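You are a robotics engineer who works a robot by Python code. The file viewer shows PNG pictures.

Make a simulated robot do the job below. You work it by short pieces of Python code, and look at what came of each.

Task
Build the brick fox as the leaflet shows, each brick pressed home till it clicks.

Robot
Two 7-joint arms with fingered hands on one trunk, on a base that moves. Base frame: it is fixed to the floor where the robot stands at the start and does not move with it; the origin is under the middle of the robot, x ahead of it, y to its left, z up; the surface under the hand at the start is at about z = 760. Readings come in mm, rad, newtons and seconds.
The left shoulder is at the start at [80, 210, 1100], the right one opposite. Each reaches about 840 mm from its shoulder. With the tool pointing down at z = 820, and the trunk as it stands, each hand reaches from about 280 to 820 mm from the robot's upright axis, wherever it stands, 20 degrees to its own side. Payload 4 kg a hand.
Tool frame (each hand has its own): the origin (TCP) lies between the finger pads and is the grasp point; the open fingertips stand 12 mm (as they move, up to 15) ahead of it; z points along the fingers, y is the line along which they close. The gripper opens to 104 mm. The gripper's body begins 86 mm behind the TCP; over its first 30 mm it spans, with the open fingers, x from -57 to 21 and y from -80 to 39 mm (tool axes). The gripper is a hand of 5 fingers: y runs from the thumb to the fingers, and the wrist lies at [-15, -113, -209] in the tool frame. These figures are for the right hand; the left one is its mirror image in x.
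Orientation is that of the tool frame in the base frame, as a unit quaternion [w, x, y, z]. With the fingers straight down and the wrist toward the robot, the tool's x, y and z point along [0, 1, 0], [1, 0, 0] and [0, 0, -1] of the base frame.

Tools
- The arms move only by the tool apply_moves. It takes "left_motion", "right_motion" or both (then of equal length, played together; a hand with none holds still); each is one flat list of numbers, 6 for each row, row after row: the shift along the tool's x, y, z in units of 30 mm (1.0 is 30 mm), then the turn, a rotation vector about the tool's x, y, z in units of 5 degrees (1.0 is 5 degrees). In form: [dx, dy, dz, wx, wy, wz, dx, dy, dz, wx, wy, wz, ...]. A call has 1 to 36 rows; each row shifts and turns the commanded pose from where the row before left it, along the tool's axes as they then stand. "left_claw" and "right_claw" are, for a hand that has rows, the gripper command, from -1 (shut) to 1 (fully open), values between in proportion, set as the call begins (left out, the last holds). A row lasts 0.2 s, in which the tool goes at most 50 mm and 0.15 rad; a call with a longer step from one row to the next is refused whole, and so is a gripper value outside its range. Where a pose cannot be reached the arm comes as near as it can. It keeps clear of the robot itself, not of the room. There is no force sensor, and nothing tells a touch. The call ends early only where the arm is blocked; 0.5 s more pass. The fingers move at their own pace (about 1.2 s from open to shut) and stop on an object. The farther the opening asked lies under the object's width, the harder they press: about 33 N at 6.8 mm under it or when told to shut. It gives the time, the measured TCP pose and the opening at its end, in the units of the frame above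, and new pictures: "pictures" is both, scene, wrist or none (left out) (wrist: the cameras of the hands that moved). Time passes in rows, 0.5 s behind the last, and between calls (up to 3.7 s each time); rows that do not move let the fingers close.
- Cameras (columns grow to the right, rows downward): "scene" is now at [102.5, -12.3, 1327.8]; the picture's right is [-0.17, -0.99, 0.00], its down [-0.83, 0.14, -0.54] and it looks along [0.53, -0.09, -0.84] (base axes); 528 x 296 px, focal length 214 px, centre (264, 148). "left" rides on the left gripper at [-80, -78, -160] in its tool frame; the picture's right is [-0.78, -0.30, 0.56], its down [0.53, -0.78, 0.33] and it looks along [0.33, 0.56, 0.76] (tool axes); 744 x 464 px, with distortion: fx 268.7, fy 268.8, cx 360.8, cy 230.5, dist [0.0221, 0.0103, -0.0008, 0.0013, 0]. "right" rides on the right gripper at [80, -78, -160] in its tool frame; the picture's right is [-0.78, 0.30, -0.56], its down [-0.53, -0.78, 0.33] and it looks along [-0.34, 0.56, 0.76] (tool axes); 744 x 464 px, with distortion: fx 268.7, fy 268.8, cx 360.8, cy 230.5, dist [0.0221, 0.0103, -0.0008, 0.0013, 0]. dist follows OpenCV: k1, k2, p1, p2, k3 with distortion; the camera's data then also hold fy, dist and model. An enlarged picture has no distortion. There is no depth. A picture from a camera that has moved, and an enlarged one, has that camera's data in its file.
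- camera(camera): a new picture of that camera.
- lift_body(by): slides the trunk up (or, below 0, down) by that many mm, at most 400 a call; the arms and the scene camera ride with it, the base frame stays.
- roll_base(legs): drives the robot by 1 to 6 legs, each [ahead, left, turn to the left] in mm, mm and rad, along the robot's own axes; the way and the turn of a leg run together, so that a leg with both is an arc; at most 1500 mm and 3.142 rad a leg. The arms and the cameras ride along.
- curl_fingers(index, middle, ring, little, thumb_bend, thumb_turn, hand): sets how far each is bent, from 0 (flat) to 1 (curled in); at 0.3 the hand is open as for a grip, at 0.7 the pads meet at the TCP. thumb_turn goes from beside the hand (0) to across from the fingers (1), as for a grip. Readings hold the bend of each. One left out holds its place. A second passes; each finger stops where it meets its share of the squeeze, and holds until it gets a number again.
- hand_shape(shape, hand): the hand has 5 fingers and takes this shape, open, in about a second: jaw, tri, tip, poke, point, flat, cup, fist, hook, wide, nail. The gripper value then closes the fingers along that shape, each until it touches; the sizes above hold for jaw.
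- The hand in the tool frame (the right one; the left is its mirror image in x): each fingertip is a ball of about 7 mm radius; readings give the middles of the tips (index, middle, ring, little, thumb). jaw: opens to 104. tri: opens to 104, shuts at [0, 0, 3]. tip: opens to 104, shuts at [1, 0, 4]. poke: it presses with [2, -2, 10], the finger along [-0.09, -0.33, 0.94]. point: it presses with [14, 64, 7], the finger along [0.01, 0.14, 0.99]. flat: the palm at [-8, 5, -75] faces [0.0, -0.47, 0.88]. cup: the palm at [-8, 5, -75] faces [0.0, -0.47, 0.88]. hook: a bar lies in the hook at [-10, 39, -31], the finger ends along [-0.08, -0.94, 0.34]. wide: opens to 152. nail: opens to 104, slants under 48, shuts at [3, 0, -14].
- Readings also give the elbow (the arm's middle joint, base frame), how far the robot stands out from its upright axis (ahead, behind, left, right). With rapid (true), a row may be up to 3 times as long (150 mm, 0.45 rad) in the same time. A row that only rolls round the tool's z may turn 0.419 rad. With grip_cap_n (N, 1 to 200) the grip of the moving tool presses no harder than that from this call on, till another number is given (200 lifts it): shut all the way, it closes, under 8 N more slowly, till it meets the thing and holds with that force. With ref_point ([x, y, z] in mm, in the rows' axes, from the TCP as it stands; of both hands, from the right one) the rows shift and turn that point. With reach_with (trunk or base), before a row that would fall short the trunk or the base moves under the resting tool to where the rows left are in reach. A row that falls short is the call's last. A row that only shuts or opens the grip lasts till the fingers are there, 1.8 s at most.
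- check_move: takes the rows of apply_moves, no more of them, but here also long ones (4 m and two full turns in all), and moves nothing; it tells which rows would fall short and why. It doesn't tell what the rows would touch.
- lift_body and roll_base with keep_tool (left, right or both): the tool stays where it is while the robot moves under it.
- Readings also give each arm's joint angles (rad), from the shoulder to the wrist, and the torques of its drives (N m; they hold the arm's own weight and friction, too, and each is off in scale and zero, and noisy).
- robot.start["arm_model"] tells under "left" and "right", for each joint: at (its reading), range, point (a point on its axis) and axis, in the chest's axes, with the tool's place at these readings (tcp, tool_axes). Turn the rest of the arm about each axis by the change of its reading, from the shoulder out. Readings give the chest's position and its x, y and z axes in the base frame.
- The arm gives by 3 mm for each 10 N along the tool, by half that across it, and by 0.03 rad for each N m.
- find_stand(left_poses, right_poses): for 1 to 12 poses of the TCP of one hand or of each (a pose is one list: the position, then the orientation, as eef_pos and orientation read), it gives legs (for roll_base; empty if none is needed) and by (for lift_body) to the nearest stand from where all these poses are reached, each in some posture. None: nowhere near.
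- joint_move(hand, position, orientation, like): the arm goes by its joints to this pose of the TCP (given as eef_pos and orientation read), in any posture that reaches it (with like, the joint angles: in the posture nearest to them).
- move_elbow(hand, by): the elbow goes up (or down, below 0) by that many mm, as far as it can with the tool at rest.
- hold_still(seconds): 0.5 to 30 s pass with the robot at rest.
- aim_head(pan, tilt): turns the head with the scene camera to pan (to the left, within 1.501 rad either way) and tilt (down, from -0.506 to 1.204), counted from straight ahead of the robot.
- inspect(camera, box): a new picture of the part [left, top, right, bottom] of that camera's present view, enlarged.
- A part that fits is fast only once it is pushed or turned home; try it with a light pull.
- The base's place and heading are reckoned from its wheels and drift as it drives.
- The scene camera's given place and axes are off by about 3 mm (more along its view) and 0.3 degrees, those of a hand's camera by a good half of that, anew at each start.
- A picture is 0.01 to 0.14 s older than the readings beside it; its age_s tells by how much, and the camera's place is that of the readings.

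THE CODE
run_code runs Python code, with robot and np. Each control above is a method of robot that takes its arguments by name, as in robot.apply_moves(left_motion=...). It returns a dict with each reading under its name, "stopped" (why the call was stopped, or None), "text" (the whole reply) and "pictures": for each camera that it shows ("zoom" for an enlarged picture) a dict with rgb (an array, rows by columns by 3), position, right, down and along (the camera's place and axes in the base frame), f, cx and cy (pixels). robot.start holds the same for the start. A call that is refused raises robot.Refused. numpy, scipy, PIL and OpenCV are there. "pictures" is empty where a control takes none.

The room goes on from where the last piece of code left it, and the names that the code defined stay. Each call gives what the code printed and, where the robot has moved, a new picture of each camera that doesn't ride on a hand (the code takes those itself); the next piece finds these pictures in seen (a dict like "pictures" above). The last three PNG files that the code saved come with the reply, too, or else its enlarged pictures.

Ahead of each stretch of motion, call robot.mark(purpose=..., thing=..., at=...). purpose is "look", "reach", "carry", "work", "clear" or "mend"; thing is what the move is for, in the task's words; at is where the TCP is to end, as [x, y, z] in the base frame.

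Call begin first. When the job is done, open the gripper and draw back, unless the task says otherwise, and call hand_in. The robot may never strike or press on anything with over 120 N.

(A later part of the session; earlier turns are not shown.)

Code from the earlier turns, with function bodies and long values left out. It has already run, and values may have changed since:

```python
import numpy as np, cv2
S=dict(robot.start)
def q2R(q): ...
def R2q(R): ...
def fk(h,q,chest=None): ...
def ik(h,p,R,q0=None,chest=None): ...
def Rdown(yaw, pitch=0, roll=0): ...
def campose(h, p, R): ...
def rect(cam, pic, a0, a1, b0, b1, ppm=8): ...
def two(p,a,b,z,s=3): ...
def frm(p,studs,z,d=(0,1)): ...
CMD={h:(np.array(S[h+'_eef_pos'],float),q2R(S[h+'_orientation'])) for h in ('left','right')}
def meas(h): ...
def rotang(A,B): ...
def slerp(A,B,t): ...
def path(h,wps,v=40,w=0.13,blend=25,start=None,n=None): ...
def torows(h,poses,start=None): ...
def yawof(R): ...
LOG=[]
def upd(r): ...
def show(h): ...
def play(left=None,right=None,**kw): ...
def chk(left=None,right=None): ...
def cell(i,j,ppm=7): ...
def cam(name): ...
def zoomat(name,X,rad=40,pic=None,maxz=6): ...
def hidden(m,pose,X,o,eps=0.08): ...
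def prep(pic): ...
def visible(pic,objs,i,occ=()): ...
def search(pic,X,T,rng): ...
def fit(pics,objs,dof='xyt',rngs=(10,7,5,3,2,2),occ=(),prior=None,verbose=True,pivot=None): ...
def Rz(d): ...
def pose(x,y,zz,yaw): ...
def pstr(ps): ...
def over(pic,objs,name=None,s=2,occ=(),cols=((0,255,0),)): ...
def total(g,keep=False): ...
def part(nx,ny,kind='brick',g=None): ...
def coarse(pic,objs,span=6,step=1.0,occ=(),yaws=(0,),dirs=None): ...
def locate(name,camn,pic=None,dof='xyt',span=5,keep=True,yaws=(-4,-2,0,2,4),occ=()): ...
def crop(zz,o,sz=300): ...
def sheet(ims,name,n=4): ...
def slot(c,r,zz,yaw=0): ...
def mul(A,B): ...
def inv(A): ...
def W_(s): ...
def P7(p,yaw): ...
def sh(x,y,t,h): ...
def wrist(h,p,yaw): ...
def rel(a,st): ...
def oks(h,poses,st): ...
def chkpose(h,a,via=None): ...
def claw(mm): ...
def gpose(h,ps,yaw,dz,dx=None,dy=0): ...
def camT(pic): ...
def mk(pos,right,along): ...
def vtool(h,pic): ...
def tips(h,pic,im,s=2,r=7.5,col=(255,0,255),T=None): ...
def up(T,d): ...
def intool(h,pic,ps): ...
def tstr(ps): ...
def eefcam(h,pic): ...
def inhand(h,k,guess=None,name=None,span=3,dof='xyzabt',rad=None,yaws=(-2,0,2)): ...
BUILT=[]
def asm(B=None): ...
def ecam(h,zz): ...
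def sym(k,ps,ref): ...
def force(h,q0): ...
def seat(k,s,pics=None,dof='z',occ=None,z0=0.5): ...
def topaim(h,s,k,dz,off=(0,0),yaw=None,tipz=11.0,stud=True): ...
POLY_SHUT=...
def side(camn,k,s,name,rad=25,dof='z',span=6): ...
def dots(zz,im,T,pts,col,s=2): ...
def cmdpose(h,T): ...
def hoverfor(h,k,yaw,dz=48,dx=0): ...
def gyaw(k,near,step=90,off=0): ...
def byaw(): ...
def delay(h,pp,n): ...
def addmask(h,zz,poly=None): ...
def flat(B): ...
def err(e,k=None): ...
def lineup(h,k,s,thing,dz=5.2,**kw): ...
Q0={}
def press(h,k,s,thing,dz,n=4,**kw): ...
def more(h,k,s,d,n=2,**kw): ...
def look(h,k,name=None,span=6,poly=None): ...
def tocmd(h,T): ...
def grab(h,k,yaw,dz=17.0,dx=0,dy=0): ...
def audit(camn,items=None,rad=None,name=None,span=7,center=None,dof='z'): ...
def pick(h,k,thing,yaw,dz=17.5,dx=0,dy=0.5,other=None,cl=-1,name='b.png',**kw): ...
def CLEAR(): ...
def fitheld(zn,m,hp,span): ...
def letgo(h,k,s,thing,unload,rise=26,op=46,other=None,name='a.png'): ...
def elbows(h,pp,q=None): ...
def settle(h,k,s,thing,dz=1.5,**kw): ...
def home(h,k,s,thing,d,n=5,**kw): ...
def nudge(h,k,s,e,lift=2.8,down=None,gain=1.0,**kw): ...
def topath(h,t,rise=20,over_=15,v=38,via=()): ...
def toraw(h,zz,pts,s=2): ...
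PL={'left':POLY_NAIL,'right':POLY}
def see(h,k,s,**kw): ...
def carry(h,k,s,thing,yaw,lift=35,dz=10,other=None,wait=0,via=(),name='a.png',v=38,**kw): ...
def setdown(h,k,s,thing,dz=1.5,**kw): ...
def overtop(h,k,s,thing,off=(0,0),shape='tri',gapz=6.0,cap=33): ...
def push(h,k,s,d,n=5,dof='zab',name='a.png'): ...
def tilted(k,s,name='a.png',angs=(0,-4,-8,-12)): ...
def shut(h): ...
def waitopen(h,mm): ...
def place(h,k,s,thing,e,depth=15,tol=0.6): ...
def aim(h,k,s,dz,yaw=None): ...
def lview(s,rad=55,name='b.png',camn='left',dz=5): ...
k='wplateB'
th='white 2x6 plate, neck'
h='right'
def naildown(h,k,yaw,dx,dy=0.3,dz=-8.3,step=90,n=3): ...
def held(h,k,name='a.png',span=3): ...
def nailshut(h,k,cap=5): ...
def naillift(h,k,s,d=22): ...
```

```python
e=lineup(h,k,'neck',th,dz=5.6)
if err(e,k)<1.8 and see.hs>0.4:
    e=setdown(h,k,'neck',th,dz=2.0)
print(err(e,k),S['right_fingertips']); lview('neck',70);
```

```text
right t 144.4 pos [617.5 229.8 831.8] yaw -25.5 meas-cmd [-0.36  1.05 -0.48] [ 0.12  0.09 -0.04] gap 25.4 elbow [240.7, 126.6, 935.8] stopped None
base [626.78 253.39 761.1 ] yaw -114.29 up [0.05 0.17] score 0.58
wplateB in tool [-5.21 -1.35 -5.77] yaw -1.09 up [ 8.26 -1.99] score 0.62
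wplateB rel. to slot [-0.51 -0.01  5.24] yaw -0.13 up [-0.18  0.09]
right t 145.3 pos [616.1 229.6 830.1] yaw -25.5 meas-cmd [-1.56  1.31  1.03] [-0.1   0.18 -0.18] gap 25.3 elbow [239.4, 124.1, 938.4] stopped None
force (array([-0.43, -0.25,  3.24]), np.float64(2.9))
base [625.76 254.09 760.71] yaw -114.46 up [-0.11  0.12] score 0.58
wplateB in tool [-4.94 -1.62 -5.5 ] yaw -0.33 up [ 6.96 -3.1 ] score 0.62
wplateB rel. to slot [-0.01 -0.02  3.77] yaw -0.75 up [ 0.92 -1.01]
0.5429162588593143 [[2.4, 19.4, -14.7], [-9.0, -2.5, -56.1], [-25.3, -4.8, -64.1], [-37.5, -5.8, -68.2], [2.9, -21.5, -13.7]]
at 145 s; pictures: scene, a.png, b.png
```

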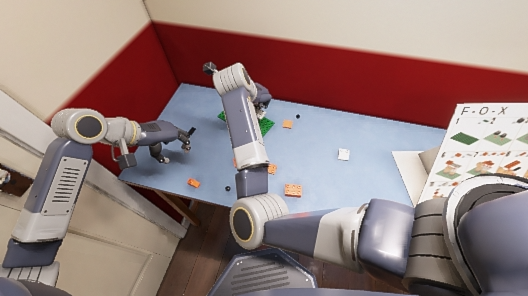

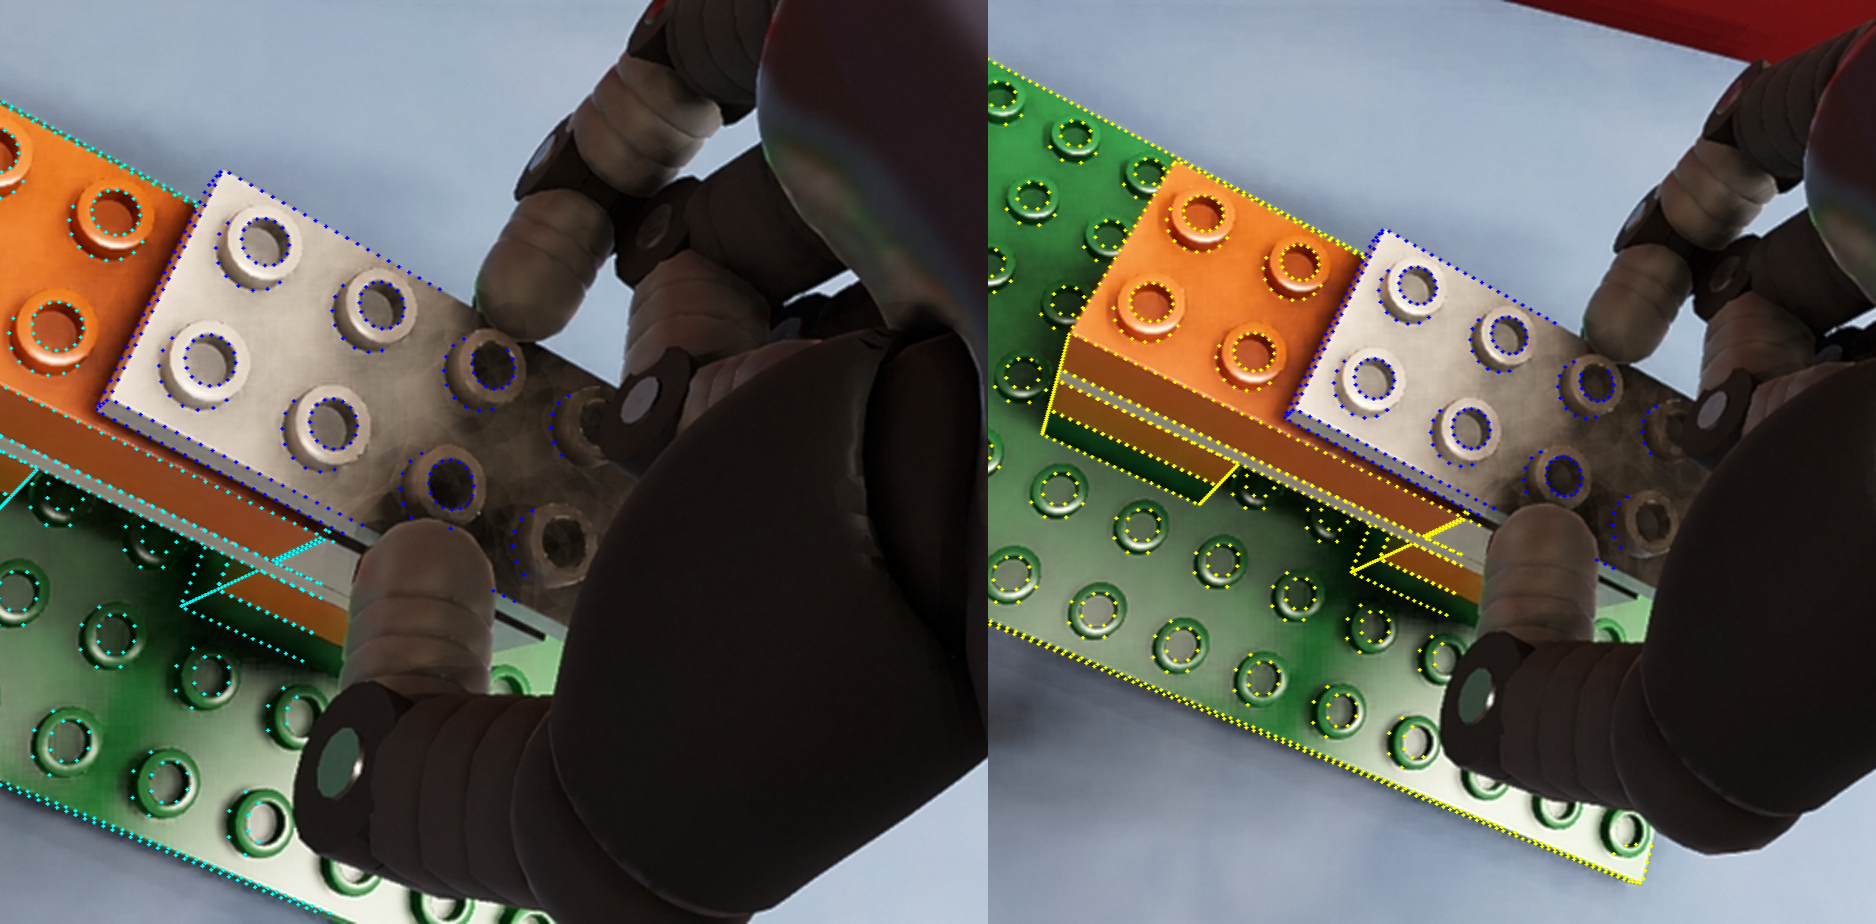

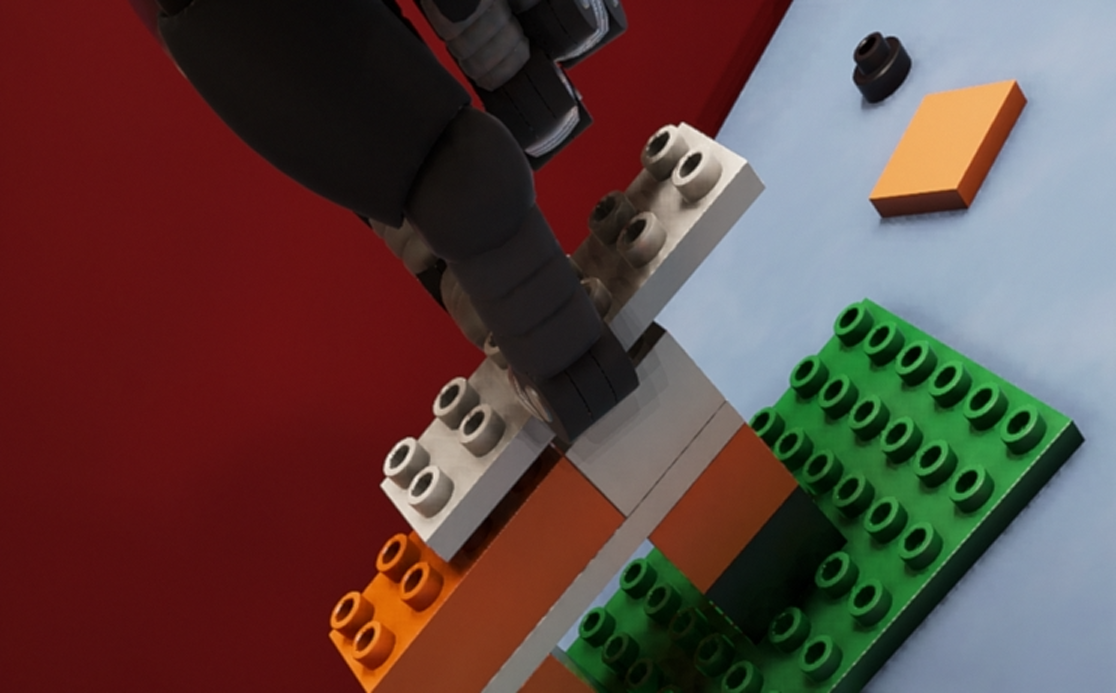

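```python
e=nudge(h,k,'neck',e,lift=1.2,down=2.6); print(err(e,k),S['right_fingertips']); lview('neck',70);
```

```text
right t 146.3 pos [615.7 229.6 829.7] yaw -24.5 meas-cmd [-1.91  1.28  2.03] [-0.03 -0.24  0.13] gap 25.2 elbow [239.0, 122.5, 933.4] stopped None
force (array([-1.06, -0.77,  5.23]), np.float64(4.4))
base [625.5  254.1  760.68] yaw -114.63 up [-0.08  0.1 ] score 0.57
wplateB in tool [-4.85 -1.7  -5.6 ] yaw 0.26 up [ 7.37 -3.  ] score 0.63
wplateB rel. to slot [ 0.02 -0.1   3.49] yaw -0.10 up [ 0.78 -1.29]
0.16969196161961614 [[2.4, 19.4, -14.7], [-9.0, -2.5, -56.1], [-25.3, -4.8, -64.1], [-37.5, -5.8, -68.2], [2.9, -21.5, -13.7]]
at 146 s; pictures: scene, a.png, b.png
```

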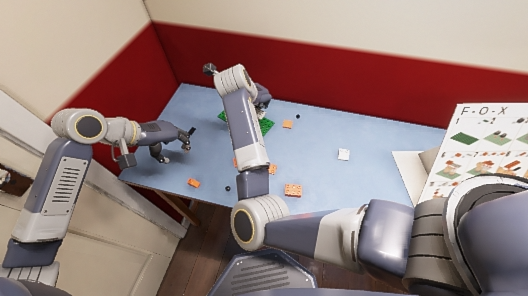

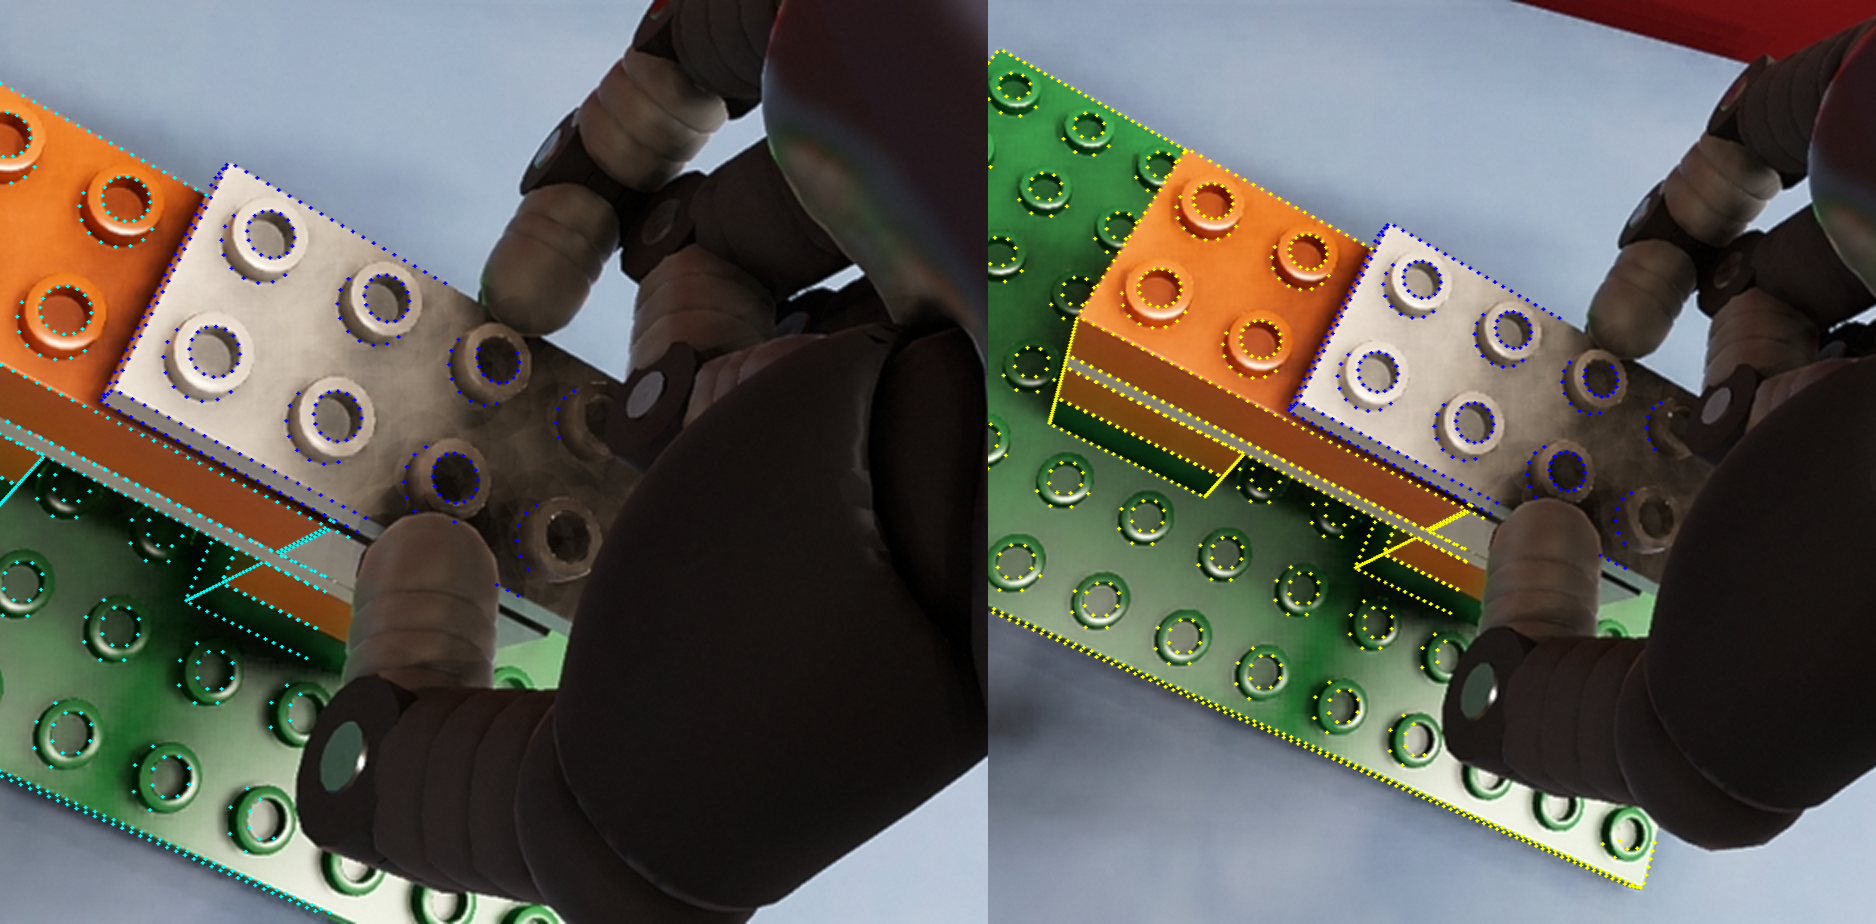

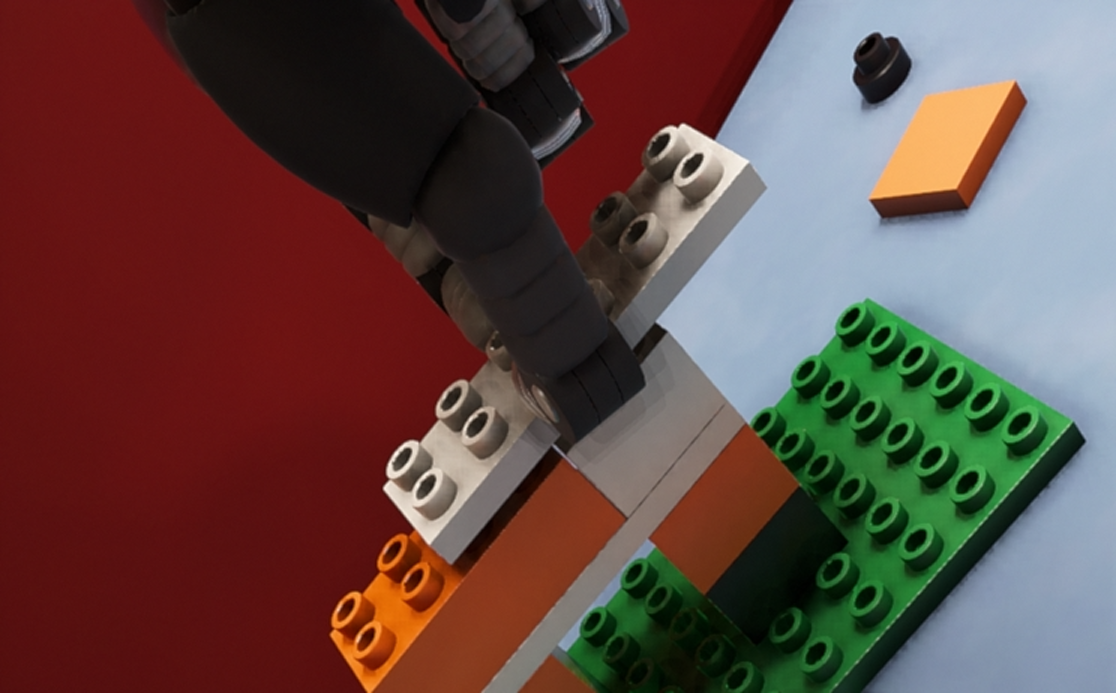

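```python
def release_nail(h,k,s,op=42,rise=40,off=(0,0)):
    c=CMD[h]; t=topaim(h,s,k,14,off,yaw=byaw()+90); t=(np.r_[t[0][:2],max(t[0][2],c[0][2]+rise)],t[1]); robot.mark(purpose='clear',thing=th,at=[float(x) for x in t[0]])
    play(**{h:[up(c,1.5)],h+'_claw':claw(op)},grip_cap_n=200); print(S[h+'_fingertips'][0],S[h+'_fingertips'][4])
    play(**{h:path(h,[up(c,16),t],n=4,blend=6)}); see(h,k,s,held=False,span=3); return seat(k,s,dof='zab')
e=release_nail(h,k,'neck',off=(-16,0)); lview('neck',70);
```

```text
right t 147.7 pos [616.7 227.7 829.2] yaw -24.5 meas-cmd [-0.91 -0.62  0.03] [-0.19 -0.21  0.13] gap 42.3 elbow [237.2, 123.3, 932.9] stopped None
[1.0, 28.3, -12.8] [2.1, -28.1, -15.6]
right t 149.0 pos [619.3 239.  867.3] yaw -24.7 meas-cmd [-1.3   0.54 -0.37] [ 0.1  -0.    0.13] gap 42.3 elbow [259.8, 140.5, 965.7] stopped None
base [626.27 254.89 759.9 ] yaw -114.69 up [-0.03  0.02] score 0.59
seat wplateB [0.   0.   3.57] yaw 0.00 up [0. 0.] score 0.38
seat wplateB [0.   0.   3.34] yaw 0.01 up [ 0.9  -1.29] score 0.62
at 149 s; pictures: scene, a.png, b.png
```

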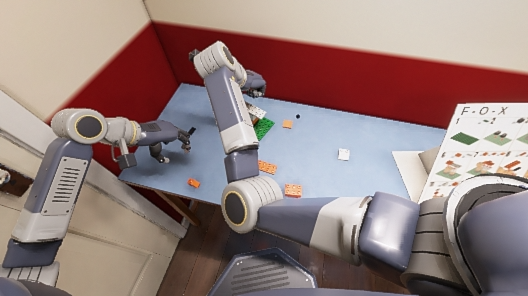

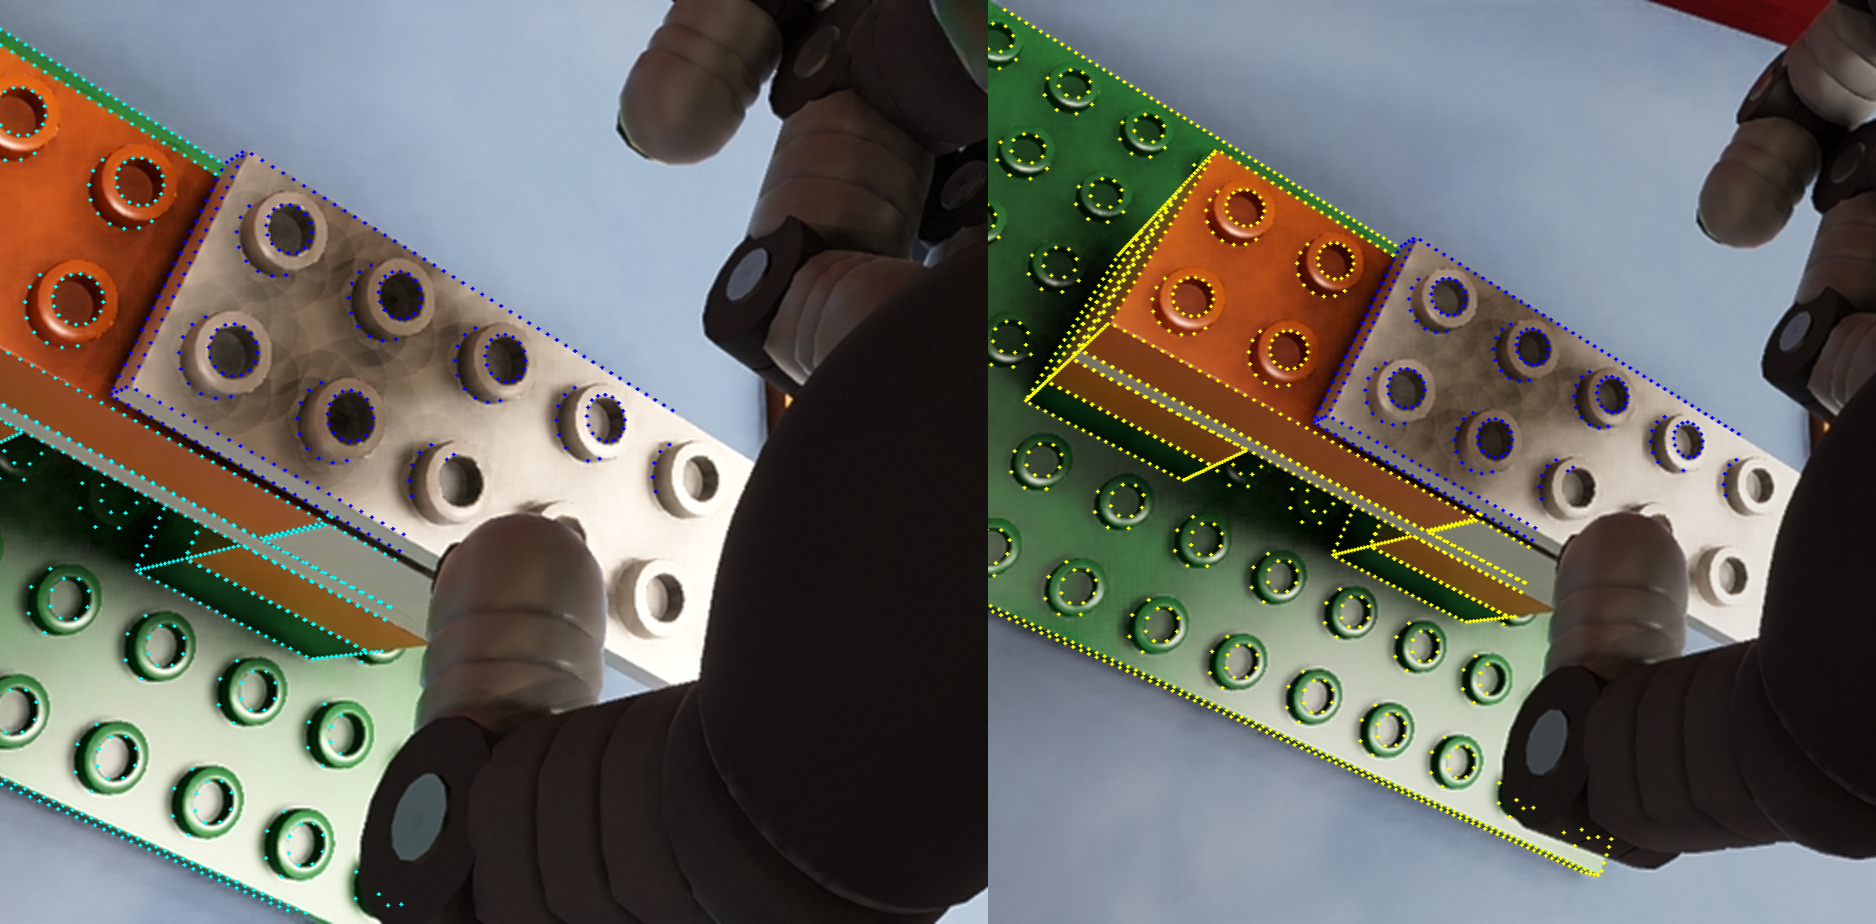

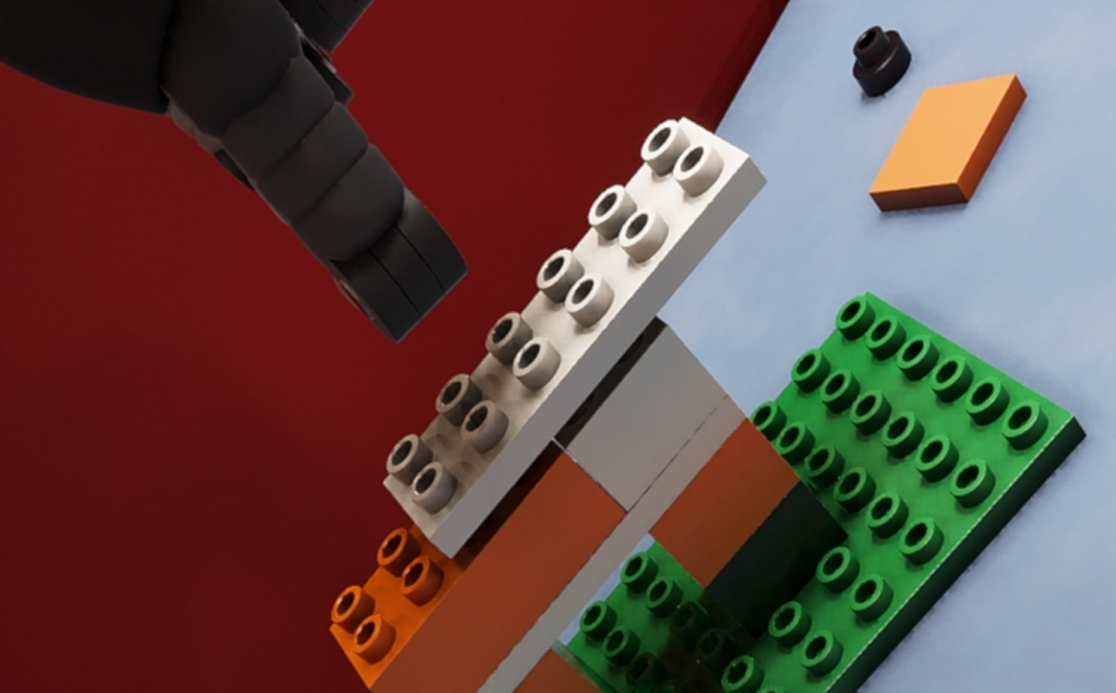

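```python
def tritip(h,op=4):
    robot.mark(purpose='work',thing=th,at=[float(x) for x in up(CMD[h],-20)[0]])
    upd(robot.hand_shape(shape='tri',hand=h)); play(**{h:[CMD[h]],h+'_claw':claw(op)},grip_cap_n=200); print(S[h+'_fingertips'])
    for i in range(3):
        f=np.array(S[h+'_fingertips'])
        if max(f[0,1],f[1,1])<12 and f[4,1]>-12 and f[[0,1,4],2].min()>0: break
        play(**{h:[CMD[h]]}); print(S[h+'_fingertips'])
    PL[h]=POLY_SHUT; Q0[h]=np.array(S[h+'_joint torques'])
tritip(h); lview('neck',70);
```

```text
right t 154.1 pos [619.3 239.3 867.1] yaw -24.7 meas-cmd [-1.3   0.84 -0.57] [ 0.1  -0.    0.13] gap 4.1 elbow [259.8, 143.2, 964.5] stopped None
[[7.6, 8.9, 3.3], [-9.4, 8.7, 3.6], [-25.1, -6.4, -55.8], [-36.1, -8.0, -61.9], [0.4, -9.8, 3.1]]
at 154 s; pictures: scene, b.png
```

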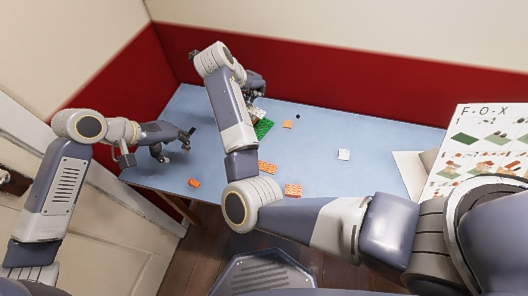

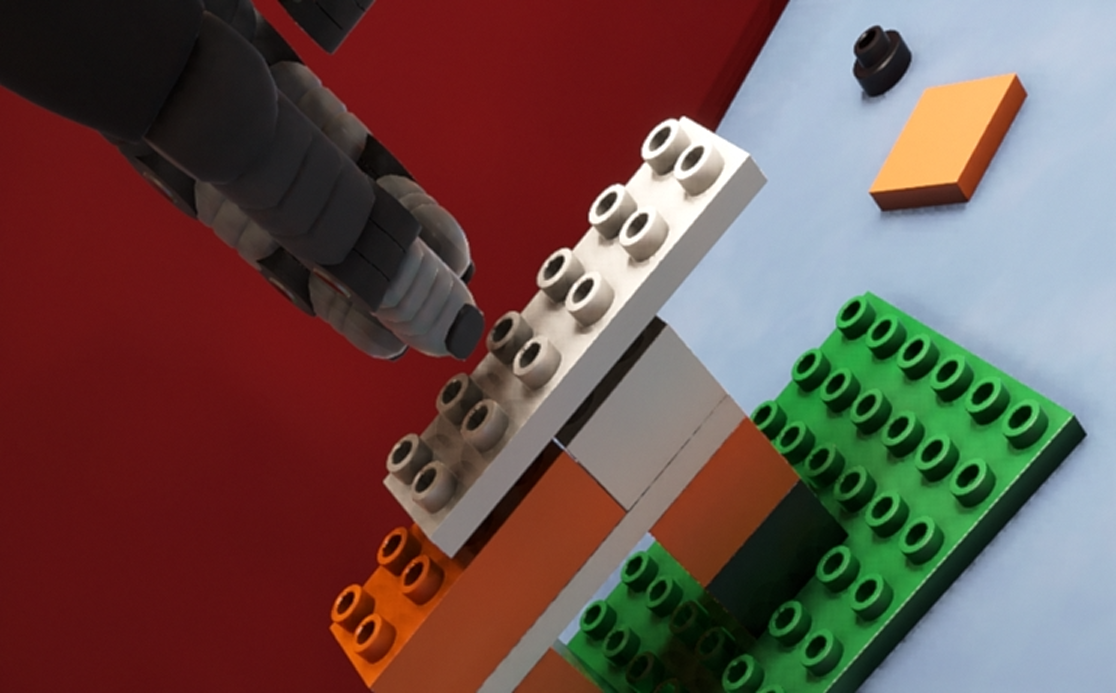

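```python
def press(h,k,s,d,off=(0,0),stud=True,n=6,name='a.png',dof='zab',lv=60,camn=None):
    """press with the fingertips to d mm of command beyond the seated contact"""
    t0=topaim(h,s,k,5,off,yaw=byaw()+90 if press.yaw is None else press.yaw,stud=stud); t=up(t0,-5-d); robot.mark(purpose='work',thing=th,at=[float(x) for x in up(t0,-5)[0]])
    pp=path(h,[t0],n=2)+path(h,[t],start=t0,n=n); play(**{h:pp}); print('force',force(h,Q0[h]),S[h+'_fingertips'])
    see(h,k,s,span=4,held=False,name=name); e=seat(k,s,dof=dof); lview(s,lv,camn=camn or ('left' if h=='right' else 'right')); return e
press.yaw=None
e=press(h,k,'neck',12,off=(-16,0),n=5,lv=70)
```

```text
right t 156.0 pos [621.1 239.6 853.3] yaw -24.9 meas-cmd [ 0.27  0.07 12.84] [ 0.27 -1.12 -0.09] gap 4.1 elbow [259.9, 138.9, 960.6] stopped None
force (array([-0.36, -2.43, 20.25]), np.float64(19.9)) [[9.5, 7.6, 2.3], [-9.3, 8.4, 3.4], [-25.1, -6.4, -55.8], [-36.1, -8.0, -61.9], [0.4, -9.8, 3.1]]
base [626.12 253.83 760.94] yaw -114.74 up [-0.24  0.13] score 0.58
seat wplateB [0.   0.02 3.8 ] yaw 0.00 up [ 0. -0.] score 0.22
seat wplateB [0.   0.01 1.5 ] yaw -0.03 up [0.48 7.28] score 0.46
at 156 s; pictures: scene, a.png, b.png
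```

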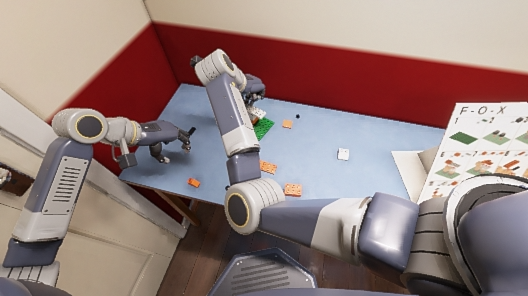

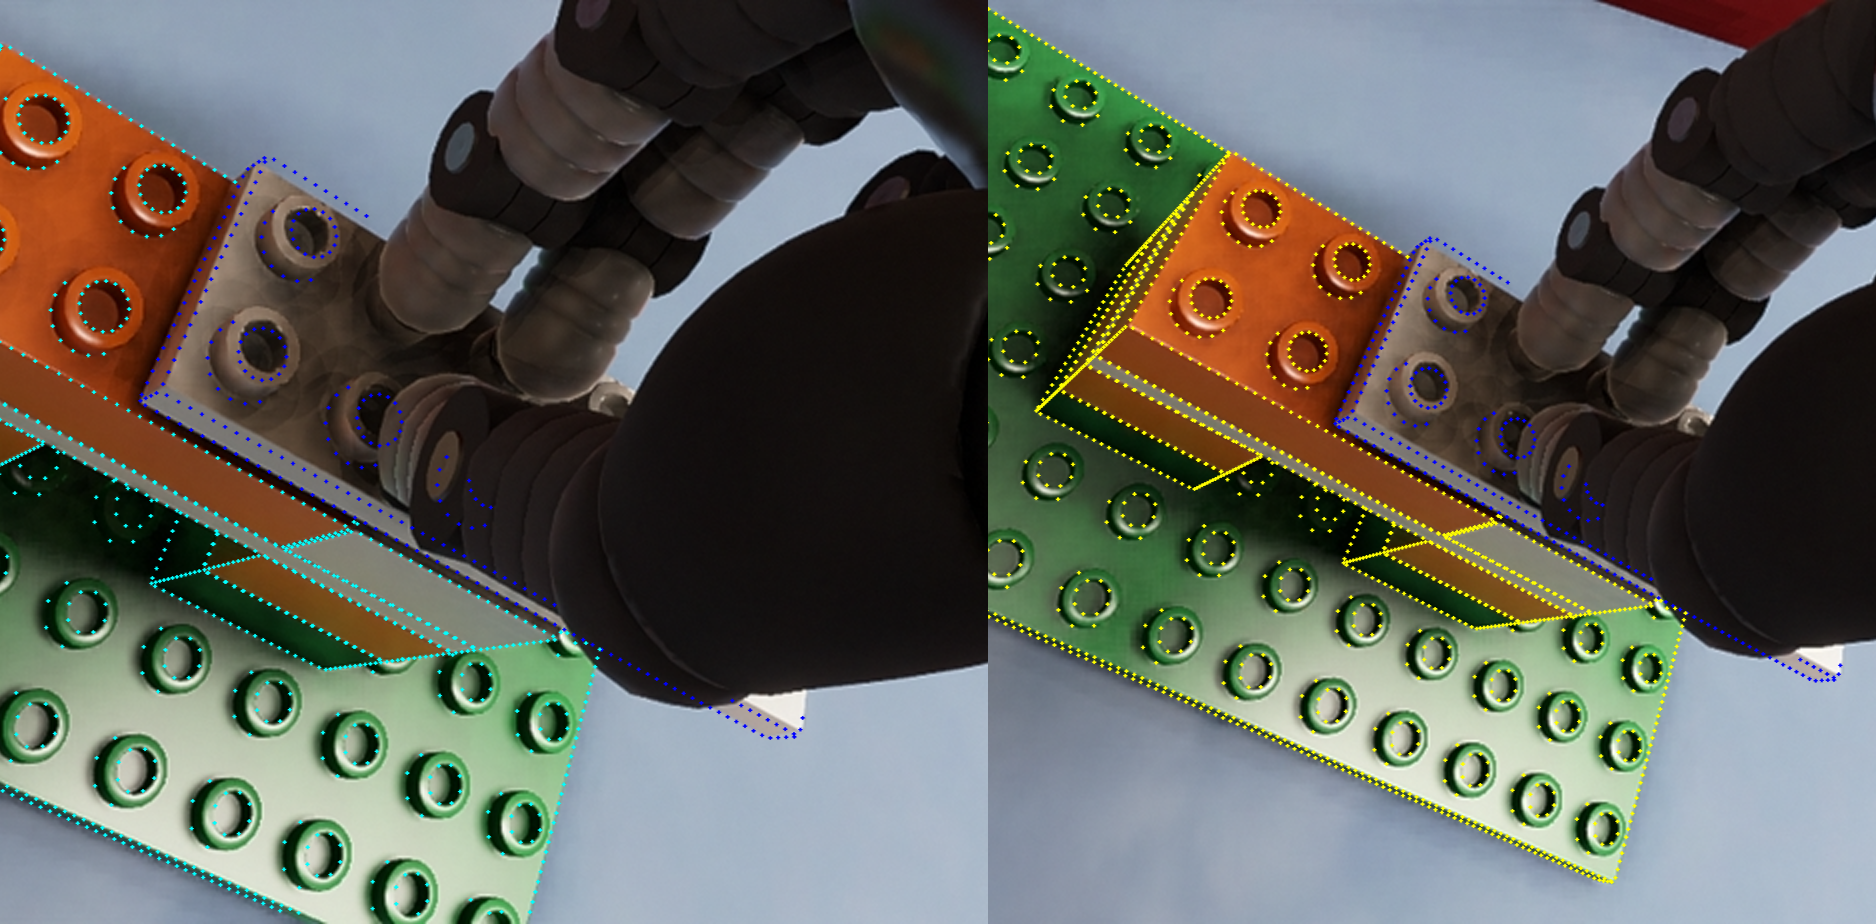

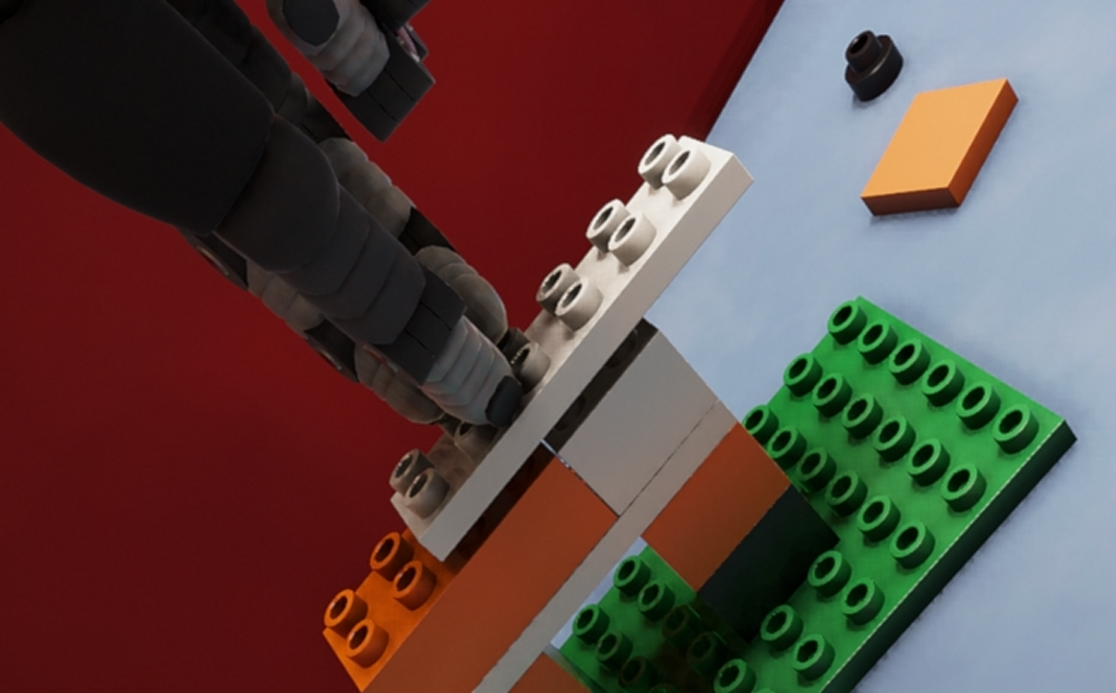

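```python
def repress(h,k,s,d,off,unload,clear=7,stud=True,n=6,lv=60,dof='zab',name='a.png'):
    c=CMD[h]; R=c[1]; T=W_(s); cur=T[1].T@(meas(h)[0]-T[0]); dxy=T[1]@np.r_[off[0]-cur[0],off[1]-cur[1],0]
    a=up(c,unload+clear); b=(a[0]+dxy,R); t=up(b,-clear-d); robot.mark(purpose='work',thing=th,at=[float(x) for x in up(b,-clear)[0]])
    play(**{h:path(h,[a],n=3)+[b]+path(h,[t],start=b,n=n)}); print('force',force(h,Q0[h]),S[h+'_fingertips'])
    see(h,k,s,span=4,held=False,name=name); e=seat(k,s,dof=dof); lview(s,lv,camn='left' if h=='right' else 'right'); return e
e=repress(h,k,'neck',19,(-16,-8.5),12,lv=70)
```

```text
right t 158.5 pos [613.  242.2 848.5] yaw -24.9 meas-cmd [ 1.94 -0.8  15.08] [-0.14 -1.11 -0.09] gap 4.4 elbow [251.6, 139.8, 958.6] stopped None
force (array([ 1.73, -3.3 , 25.11]), np.float64(25.9)) [[8.0, 6.2, 3.2], [-9.3, 5.1, 0.5], [-25.1, -6.4, -55.8], [-36.1, -8.0, -61.9], [0.4, -9.8, 3.1]]
base [626.12 254.03 760.21] yaw -114.89 up [-0.1   0.24] score 0.59
seat wplateB [0.  0.  0.1] yaw 0.00 up [-0. -0.] score 0.54
seat wplateB [-0.   -0.   -0.04] yaw -0.00 up [ 0.22 -0.12] score 0.56
at 159 s; pictures: scene, a.png, b.png
```

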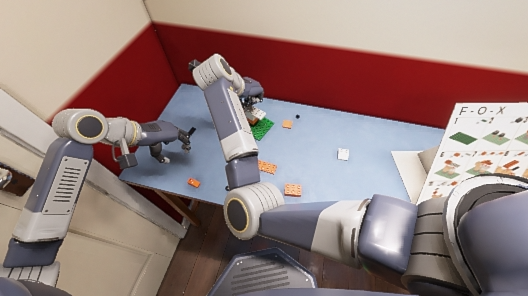

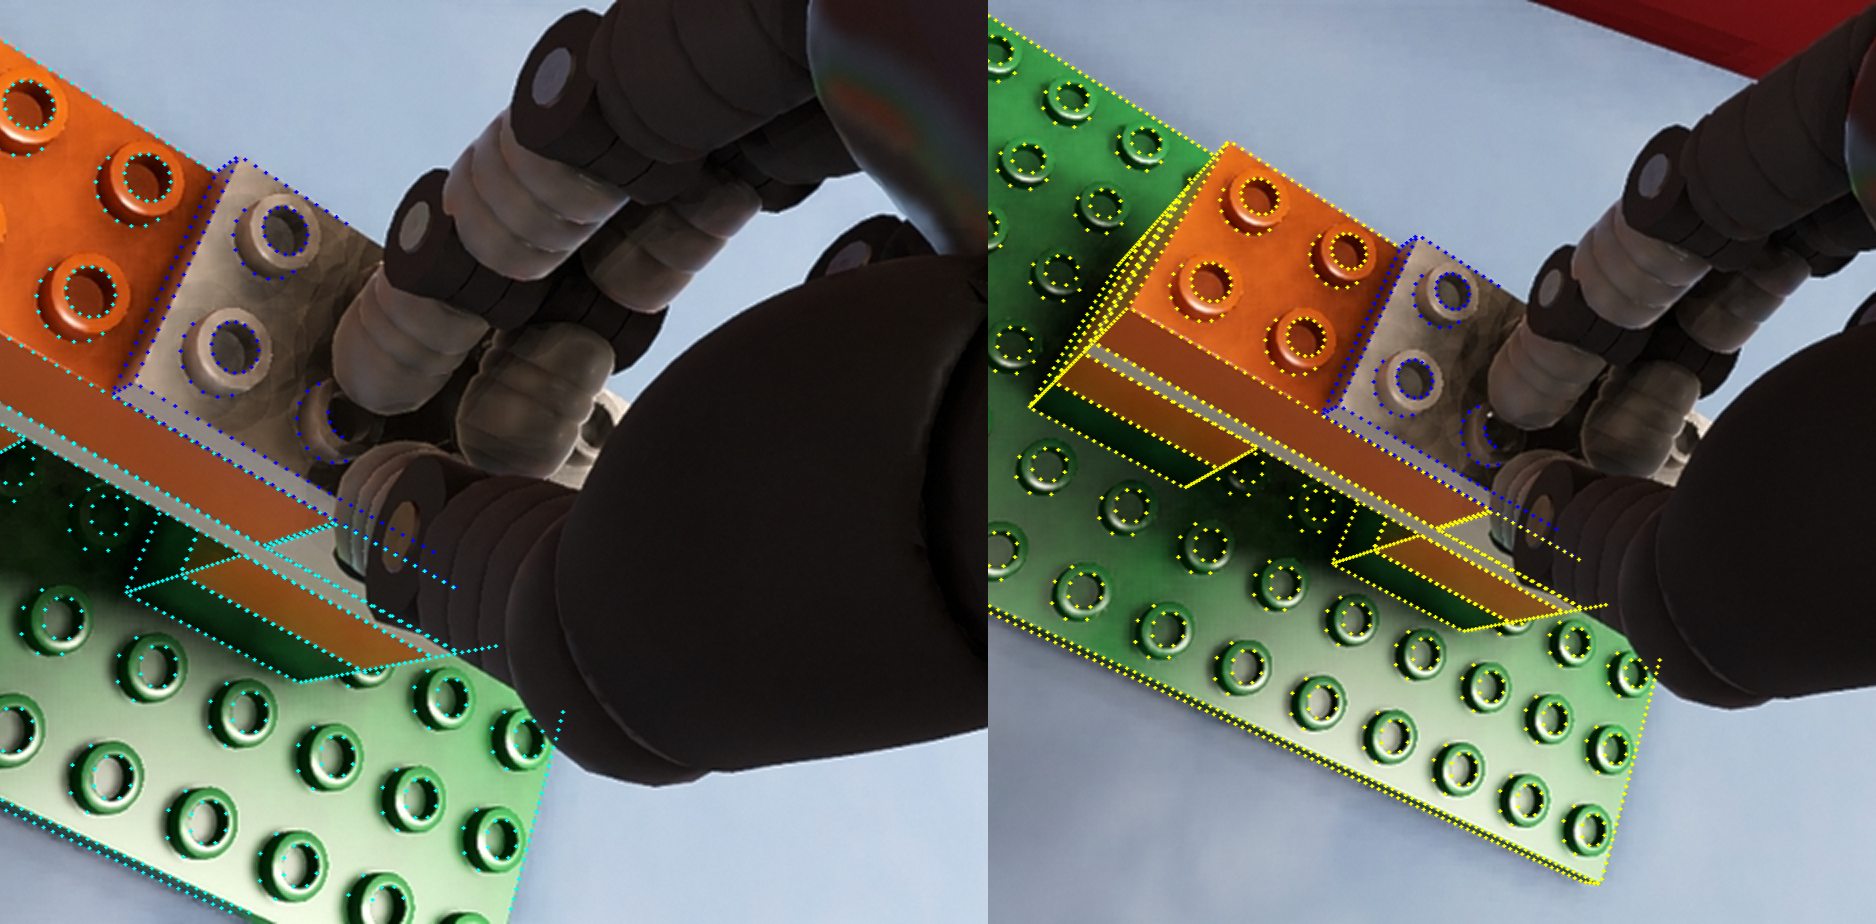

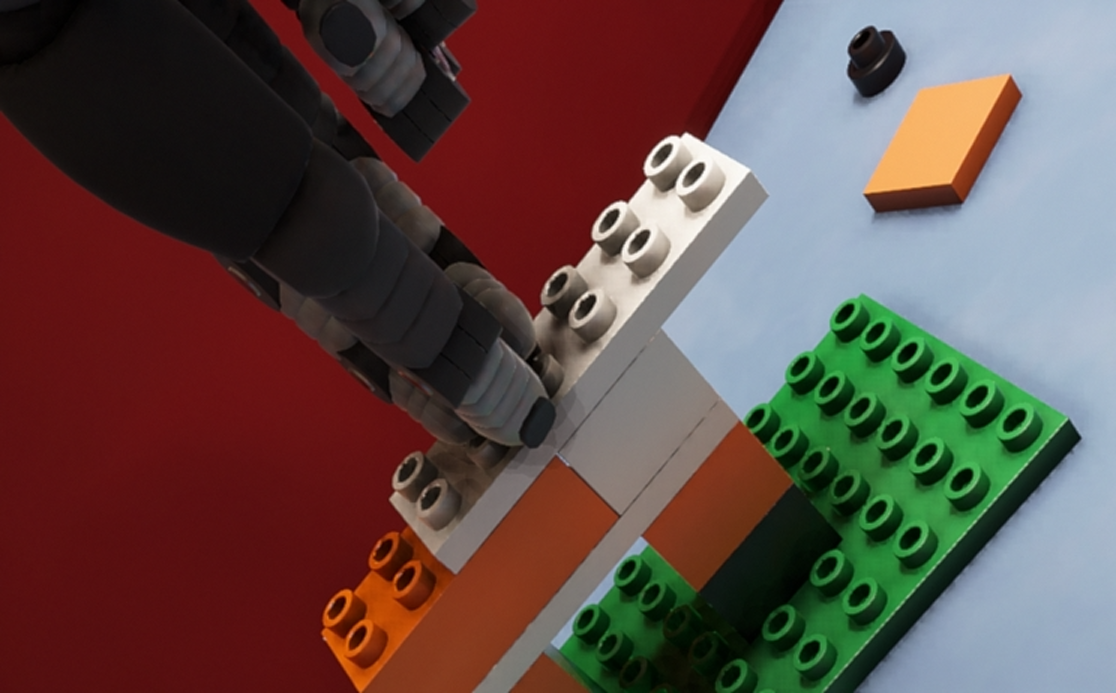

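```python
BUILT.append(('wplateB','neck'))
c=CMD['right']; tC=hoverfor('right','orangeC',gyaw('orangeC',39),dz=50); print(tC[0],gyaw('orangeC',39))
pr=path('right',[up(c,48),((520,80,890),Rdown(-5)),((345,-190,860),Rdown(30)),tC],v=44)
tL=hoverfor('left','o23',gyaw('o23',4),dz=48,dx=-6)
pl=delay('left',path('left',[((395,250,835),Rdown(-20)),tL],v=40),8)
print(len(pr),len(pl)); r=chk(left=pl,right=pr)
```

```text
[ 329.7 -324.3  810. ] 39.099999999999994
18 19
right hand would fall short: row 11, 12, 13, 14, 15, 16, 17, 18 (row 11: the arm would meet the robot's body; short by 28.0 mm and 0.052 rad; another posture of the arm reaches the last pose; with reach_with the robot looks for a place from which the rows are in reach)
left fingertips at the last pose, as now bent (base frame): [[413.0, 45.0, 804.0], [412.0, 63.0, 804.0], [374.0, 76.0, 863.0], [372.0, 87.0, 870.0], [351.0, 49.0, 805.0]]
right fingertips at the last pose, as now bent (base frame): [[328.0, -314.0, 807.0], [338.0, -328.0, 809.0], [339.0, -348.0, 866.0], [345.0, -357.0, 872.0], [320.0, -330.0, 807.0]]
at 159 s; pictures: scene
```

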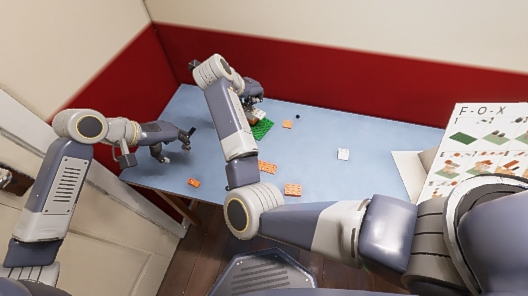

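```python
last=None
for L in LOG:
    if 'right_eef_pos' in L and (last is None or np.linalg.norm(np.array(L['right_eef_pos'])-last)>60):
        last=np.array(L['right_eef_pos']); print(L['t'],L['right_eef_pos'],round(yawof(q2R(L['right_orientation']))),L['right_elbow'],L['right_joint angles'])
print([ (j['range']) for j in robot.start['arm_model']['right']['joints']] if 'joints' in robot.start['arm_model']['right'] else robot.start['arm_model']['right'])
cands={'a':[up(c,48),((560,40,900),Rdown(-20)),((480,-150,900),Rdown(-10)),((370,-260,870),Rdown(15)),tC],
'b':[up(c,48),((560,40,900),Rdown(10)),((490,-130,900),Rdown(39)),((370,-240,870),Rdown(39)),tC],
'c':[up(c,48),((600,60,900),Rdown(25)),((520,-120,900),Rdown(60)),((370,-230,870),Rdown(60)),tC]}
for n_,w in cands.items():
    pp=path('right',w,v=44); print(n_,len(pp)); chk(right=pp); el,q=elbows('right',pp); print(np.round(el[::3]).tolist(),np.round(q,2))
```

```text
3.1 [344.8, -53.7, 850.6] 16 [292.8, -379.7, 972.5] [0.611, 1.136, -1.613, 2.349, 0.574, -1.7, 1.285]
9.7 [439.5, -76.9, 776.0] 12 [258.6, -406.0, 963.1] [0.75, 1.082, -1.752, 2.002, 0.475, -1.323, 1.133]
12.7 [439.7, -77.0, 851.3] 12 [285.4, -403.4, 996.7] [0.689, 1.218, -1.532, 2.075, 0.691, -1.484, 1.105]
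14.6 [476.8, 154.0, 850.6] 32 [440.5, -208.0, 996.3] [0.691, 1.216, -1.532, 2.073, 0.693, -1.48, 1.101]
17.3 [611.0, 226.3, 791.6] -26 [455.6, -42.3, 982.1] [0.082, 1.18, -1.347, 1.152, 0.48, -1.731, 1.766]
30.3 [484.9, 1.6, 808.7] -36 [451.0, -231.0, 1092.2] [0.752, 1.525, -1.906, 2.112, 0.909, -1.78, 2.381]
53.7 [614.7, 221.4, 811.6] -25 [476.4, -35.8, 1098.2] [0.091, 1.524, -1.822, 1.168, 0.995, -1.538, 1.953]
67.0 [354.7, -159.9, 805.6] 38 [79.6, -112.7, 819.7] [-0.012, -0.325, 1.236, 2.349, 1.044, -1.911, -0.963]
113.5 [641.7, 274.6, 840.4] -25 [309.1, 119.8, 962.2] [-0.654, 1.018, 0.375, 0.834, -0.897, -1.506, 1.112]
126.1 [503.2, -173.0, 806.7] -88 [240.5, 45.5, 877.2] [-0.712, 0.55, 1.232, 1.866, -1.157, -1.682, 0.99]
143.5 [616.5, 231.6, 836.8] -26 [241.1, 128.3, 944.1] [-0.894, 0.922, 0.815, 1.208, -1.061, -1.4, 0.911]
{'at': [0.64734, 1.09345, -0.43825, 1.75807, 0.63617, -2.01481, 0.20839], 'range': [[-1.8675, 1.8675], [-1.15192, 2.16421], [-2.56563, 2.56563], [0.03491, 2.56563], [-2.86234, 2.86234], [-2.00713, 2.00713], [-3.00197, 3.00197]], 'point': [[76.8, -209.8, 70.3], [77.0, -209.8, 0.3], [140.8, -258.0, -40.8], [278.2, -372.3, -153.0], [304.6, -344.2, -62.8], [395.0, -306.3, 116.1], [437.4, -306.3, 60.4]], 'axis': [[0.0028, -0.0002, -1.0], [-0.6031, -0.7977, -0.0015], [0.7098, -0.5358, -0.4574], [-0.3916, -0.8398, 0.376], [0.4432, 0.186, 0.8769], [0.1641, -0.9785, 0.1246], [0.6054, 0.0002, -0.7959]], 'slides': [False, False, False, False, False, False, False], 'tcp': [509.4, -291.2, -92.6], 'tool_axes': [[0.0005, 1.0, 0.0006], [1.0, -0.0005, 0.0045], [0.0045, 0.0006, -1.0]]}
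a 19
every row is in reach
right fingertips at the last pose, as now bent (base frame): [[328.0, -314.0, 807.0], [338.0, -328.0, 809.0], [339.0, -348.0, 866.0], [345.0, -357.0, 872.0], [320.0, -330.0, 807.0]]
[[253.0, 140.0, 964.0], [232.0, 119.0, 932.0], [229.0, 83.0, 899.0], [247.0, 44.0, 878.0], [211.0, -103.0, 838.0], [175.0, -128.0, 838.0], [177.0, -151.0, 842.0]] [ 1.87  0.25 -0.31  1.78  0.79 -2.01 -1.51]
b 18
every row is in reach
right fingertips at the last pose, as now bent (base frame): [[328.0, -314.0, 806.0], [338.0, -328.0, 808.0], [338.0, -348.0, 865.0], [345.0, -357.0, 871.0], [320.0, -330.0, 806.0]]
[[253.0, 140.0, 964.0], [233.0, 109.0, 922.0], [253.0, 67.0, 894.0], [266.0, -133.0, 852.0], [173.0, -202.0, 856.0], [174.0, -147.0, 841.0]] [ 1.87  0.25 -0.31  1.78  0.79 -2.01 -1.51]
c 21
right hand would fall short: row 17, 18 (row 17: joint 6, 7 at its end (1 is at the shoulder); short by 9.0 mm and 0.0 rad; another posture of the arm reaches the last pose; with reach_with the robot looks for a place from which the rows are in reach)
right fingertips at the last pose, as now bent (base frame): [[328.0, -314.0, 806.0], [337.0, -328.0, 808.0], [338.0, -348.0, 865.0], [344.0, -357.0, 871.0], [320.0, -330.0, 806.0]]
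[[253.0, 140.0, 964.0], [245.0, 121.0, 937.0], [265.0, 92.0, 917.0], [310.0, 55.0, 911.0], [424.0, 78.0, 1108.0], [469.0, -17.0, 1143.0], [474.0, -143.0, 1102.0]] [ 0.78  1.39  1.87  1.8  -1.2  -1.96 -2.96]
at 159 s; pictures: scene
```

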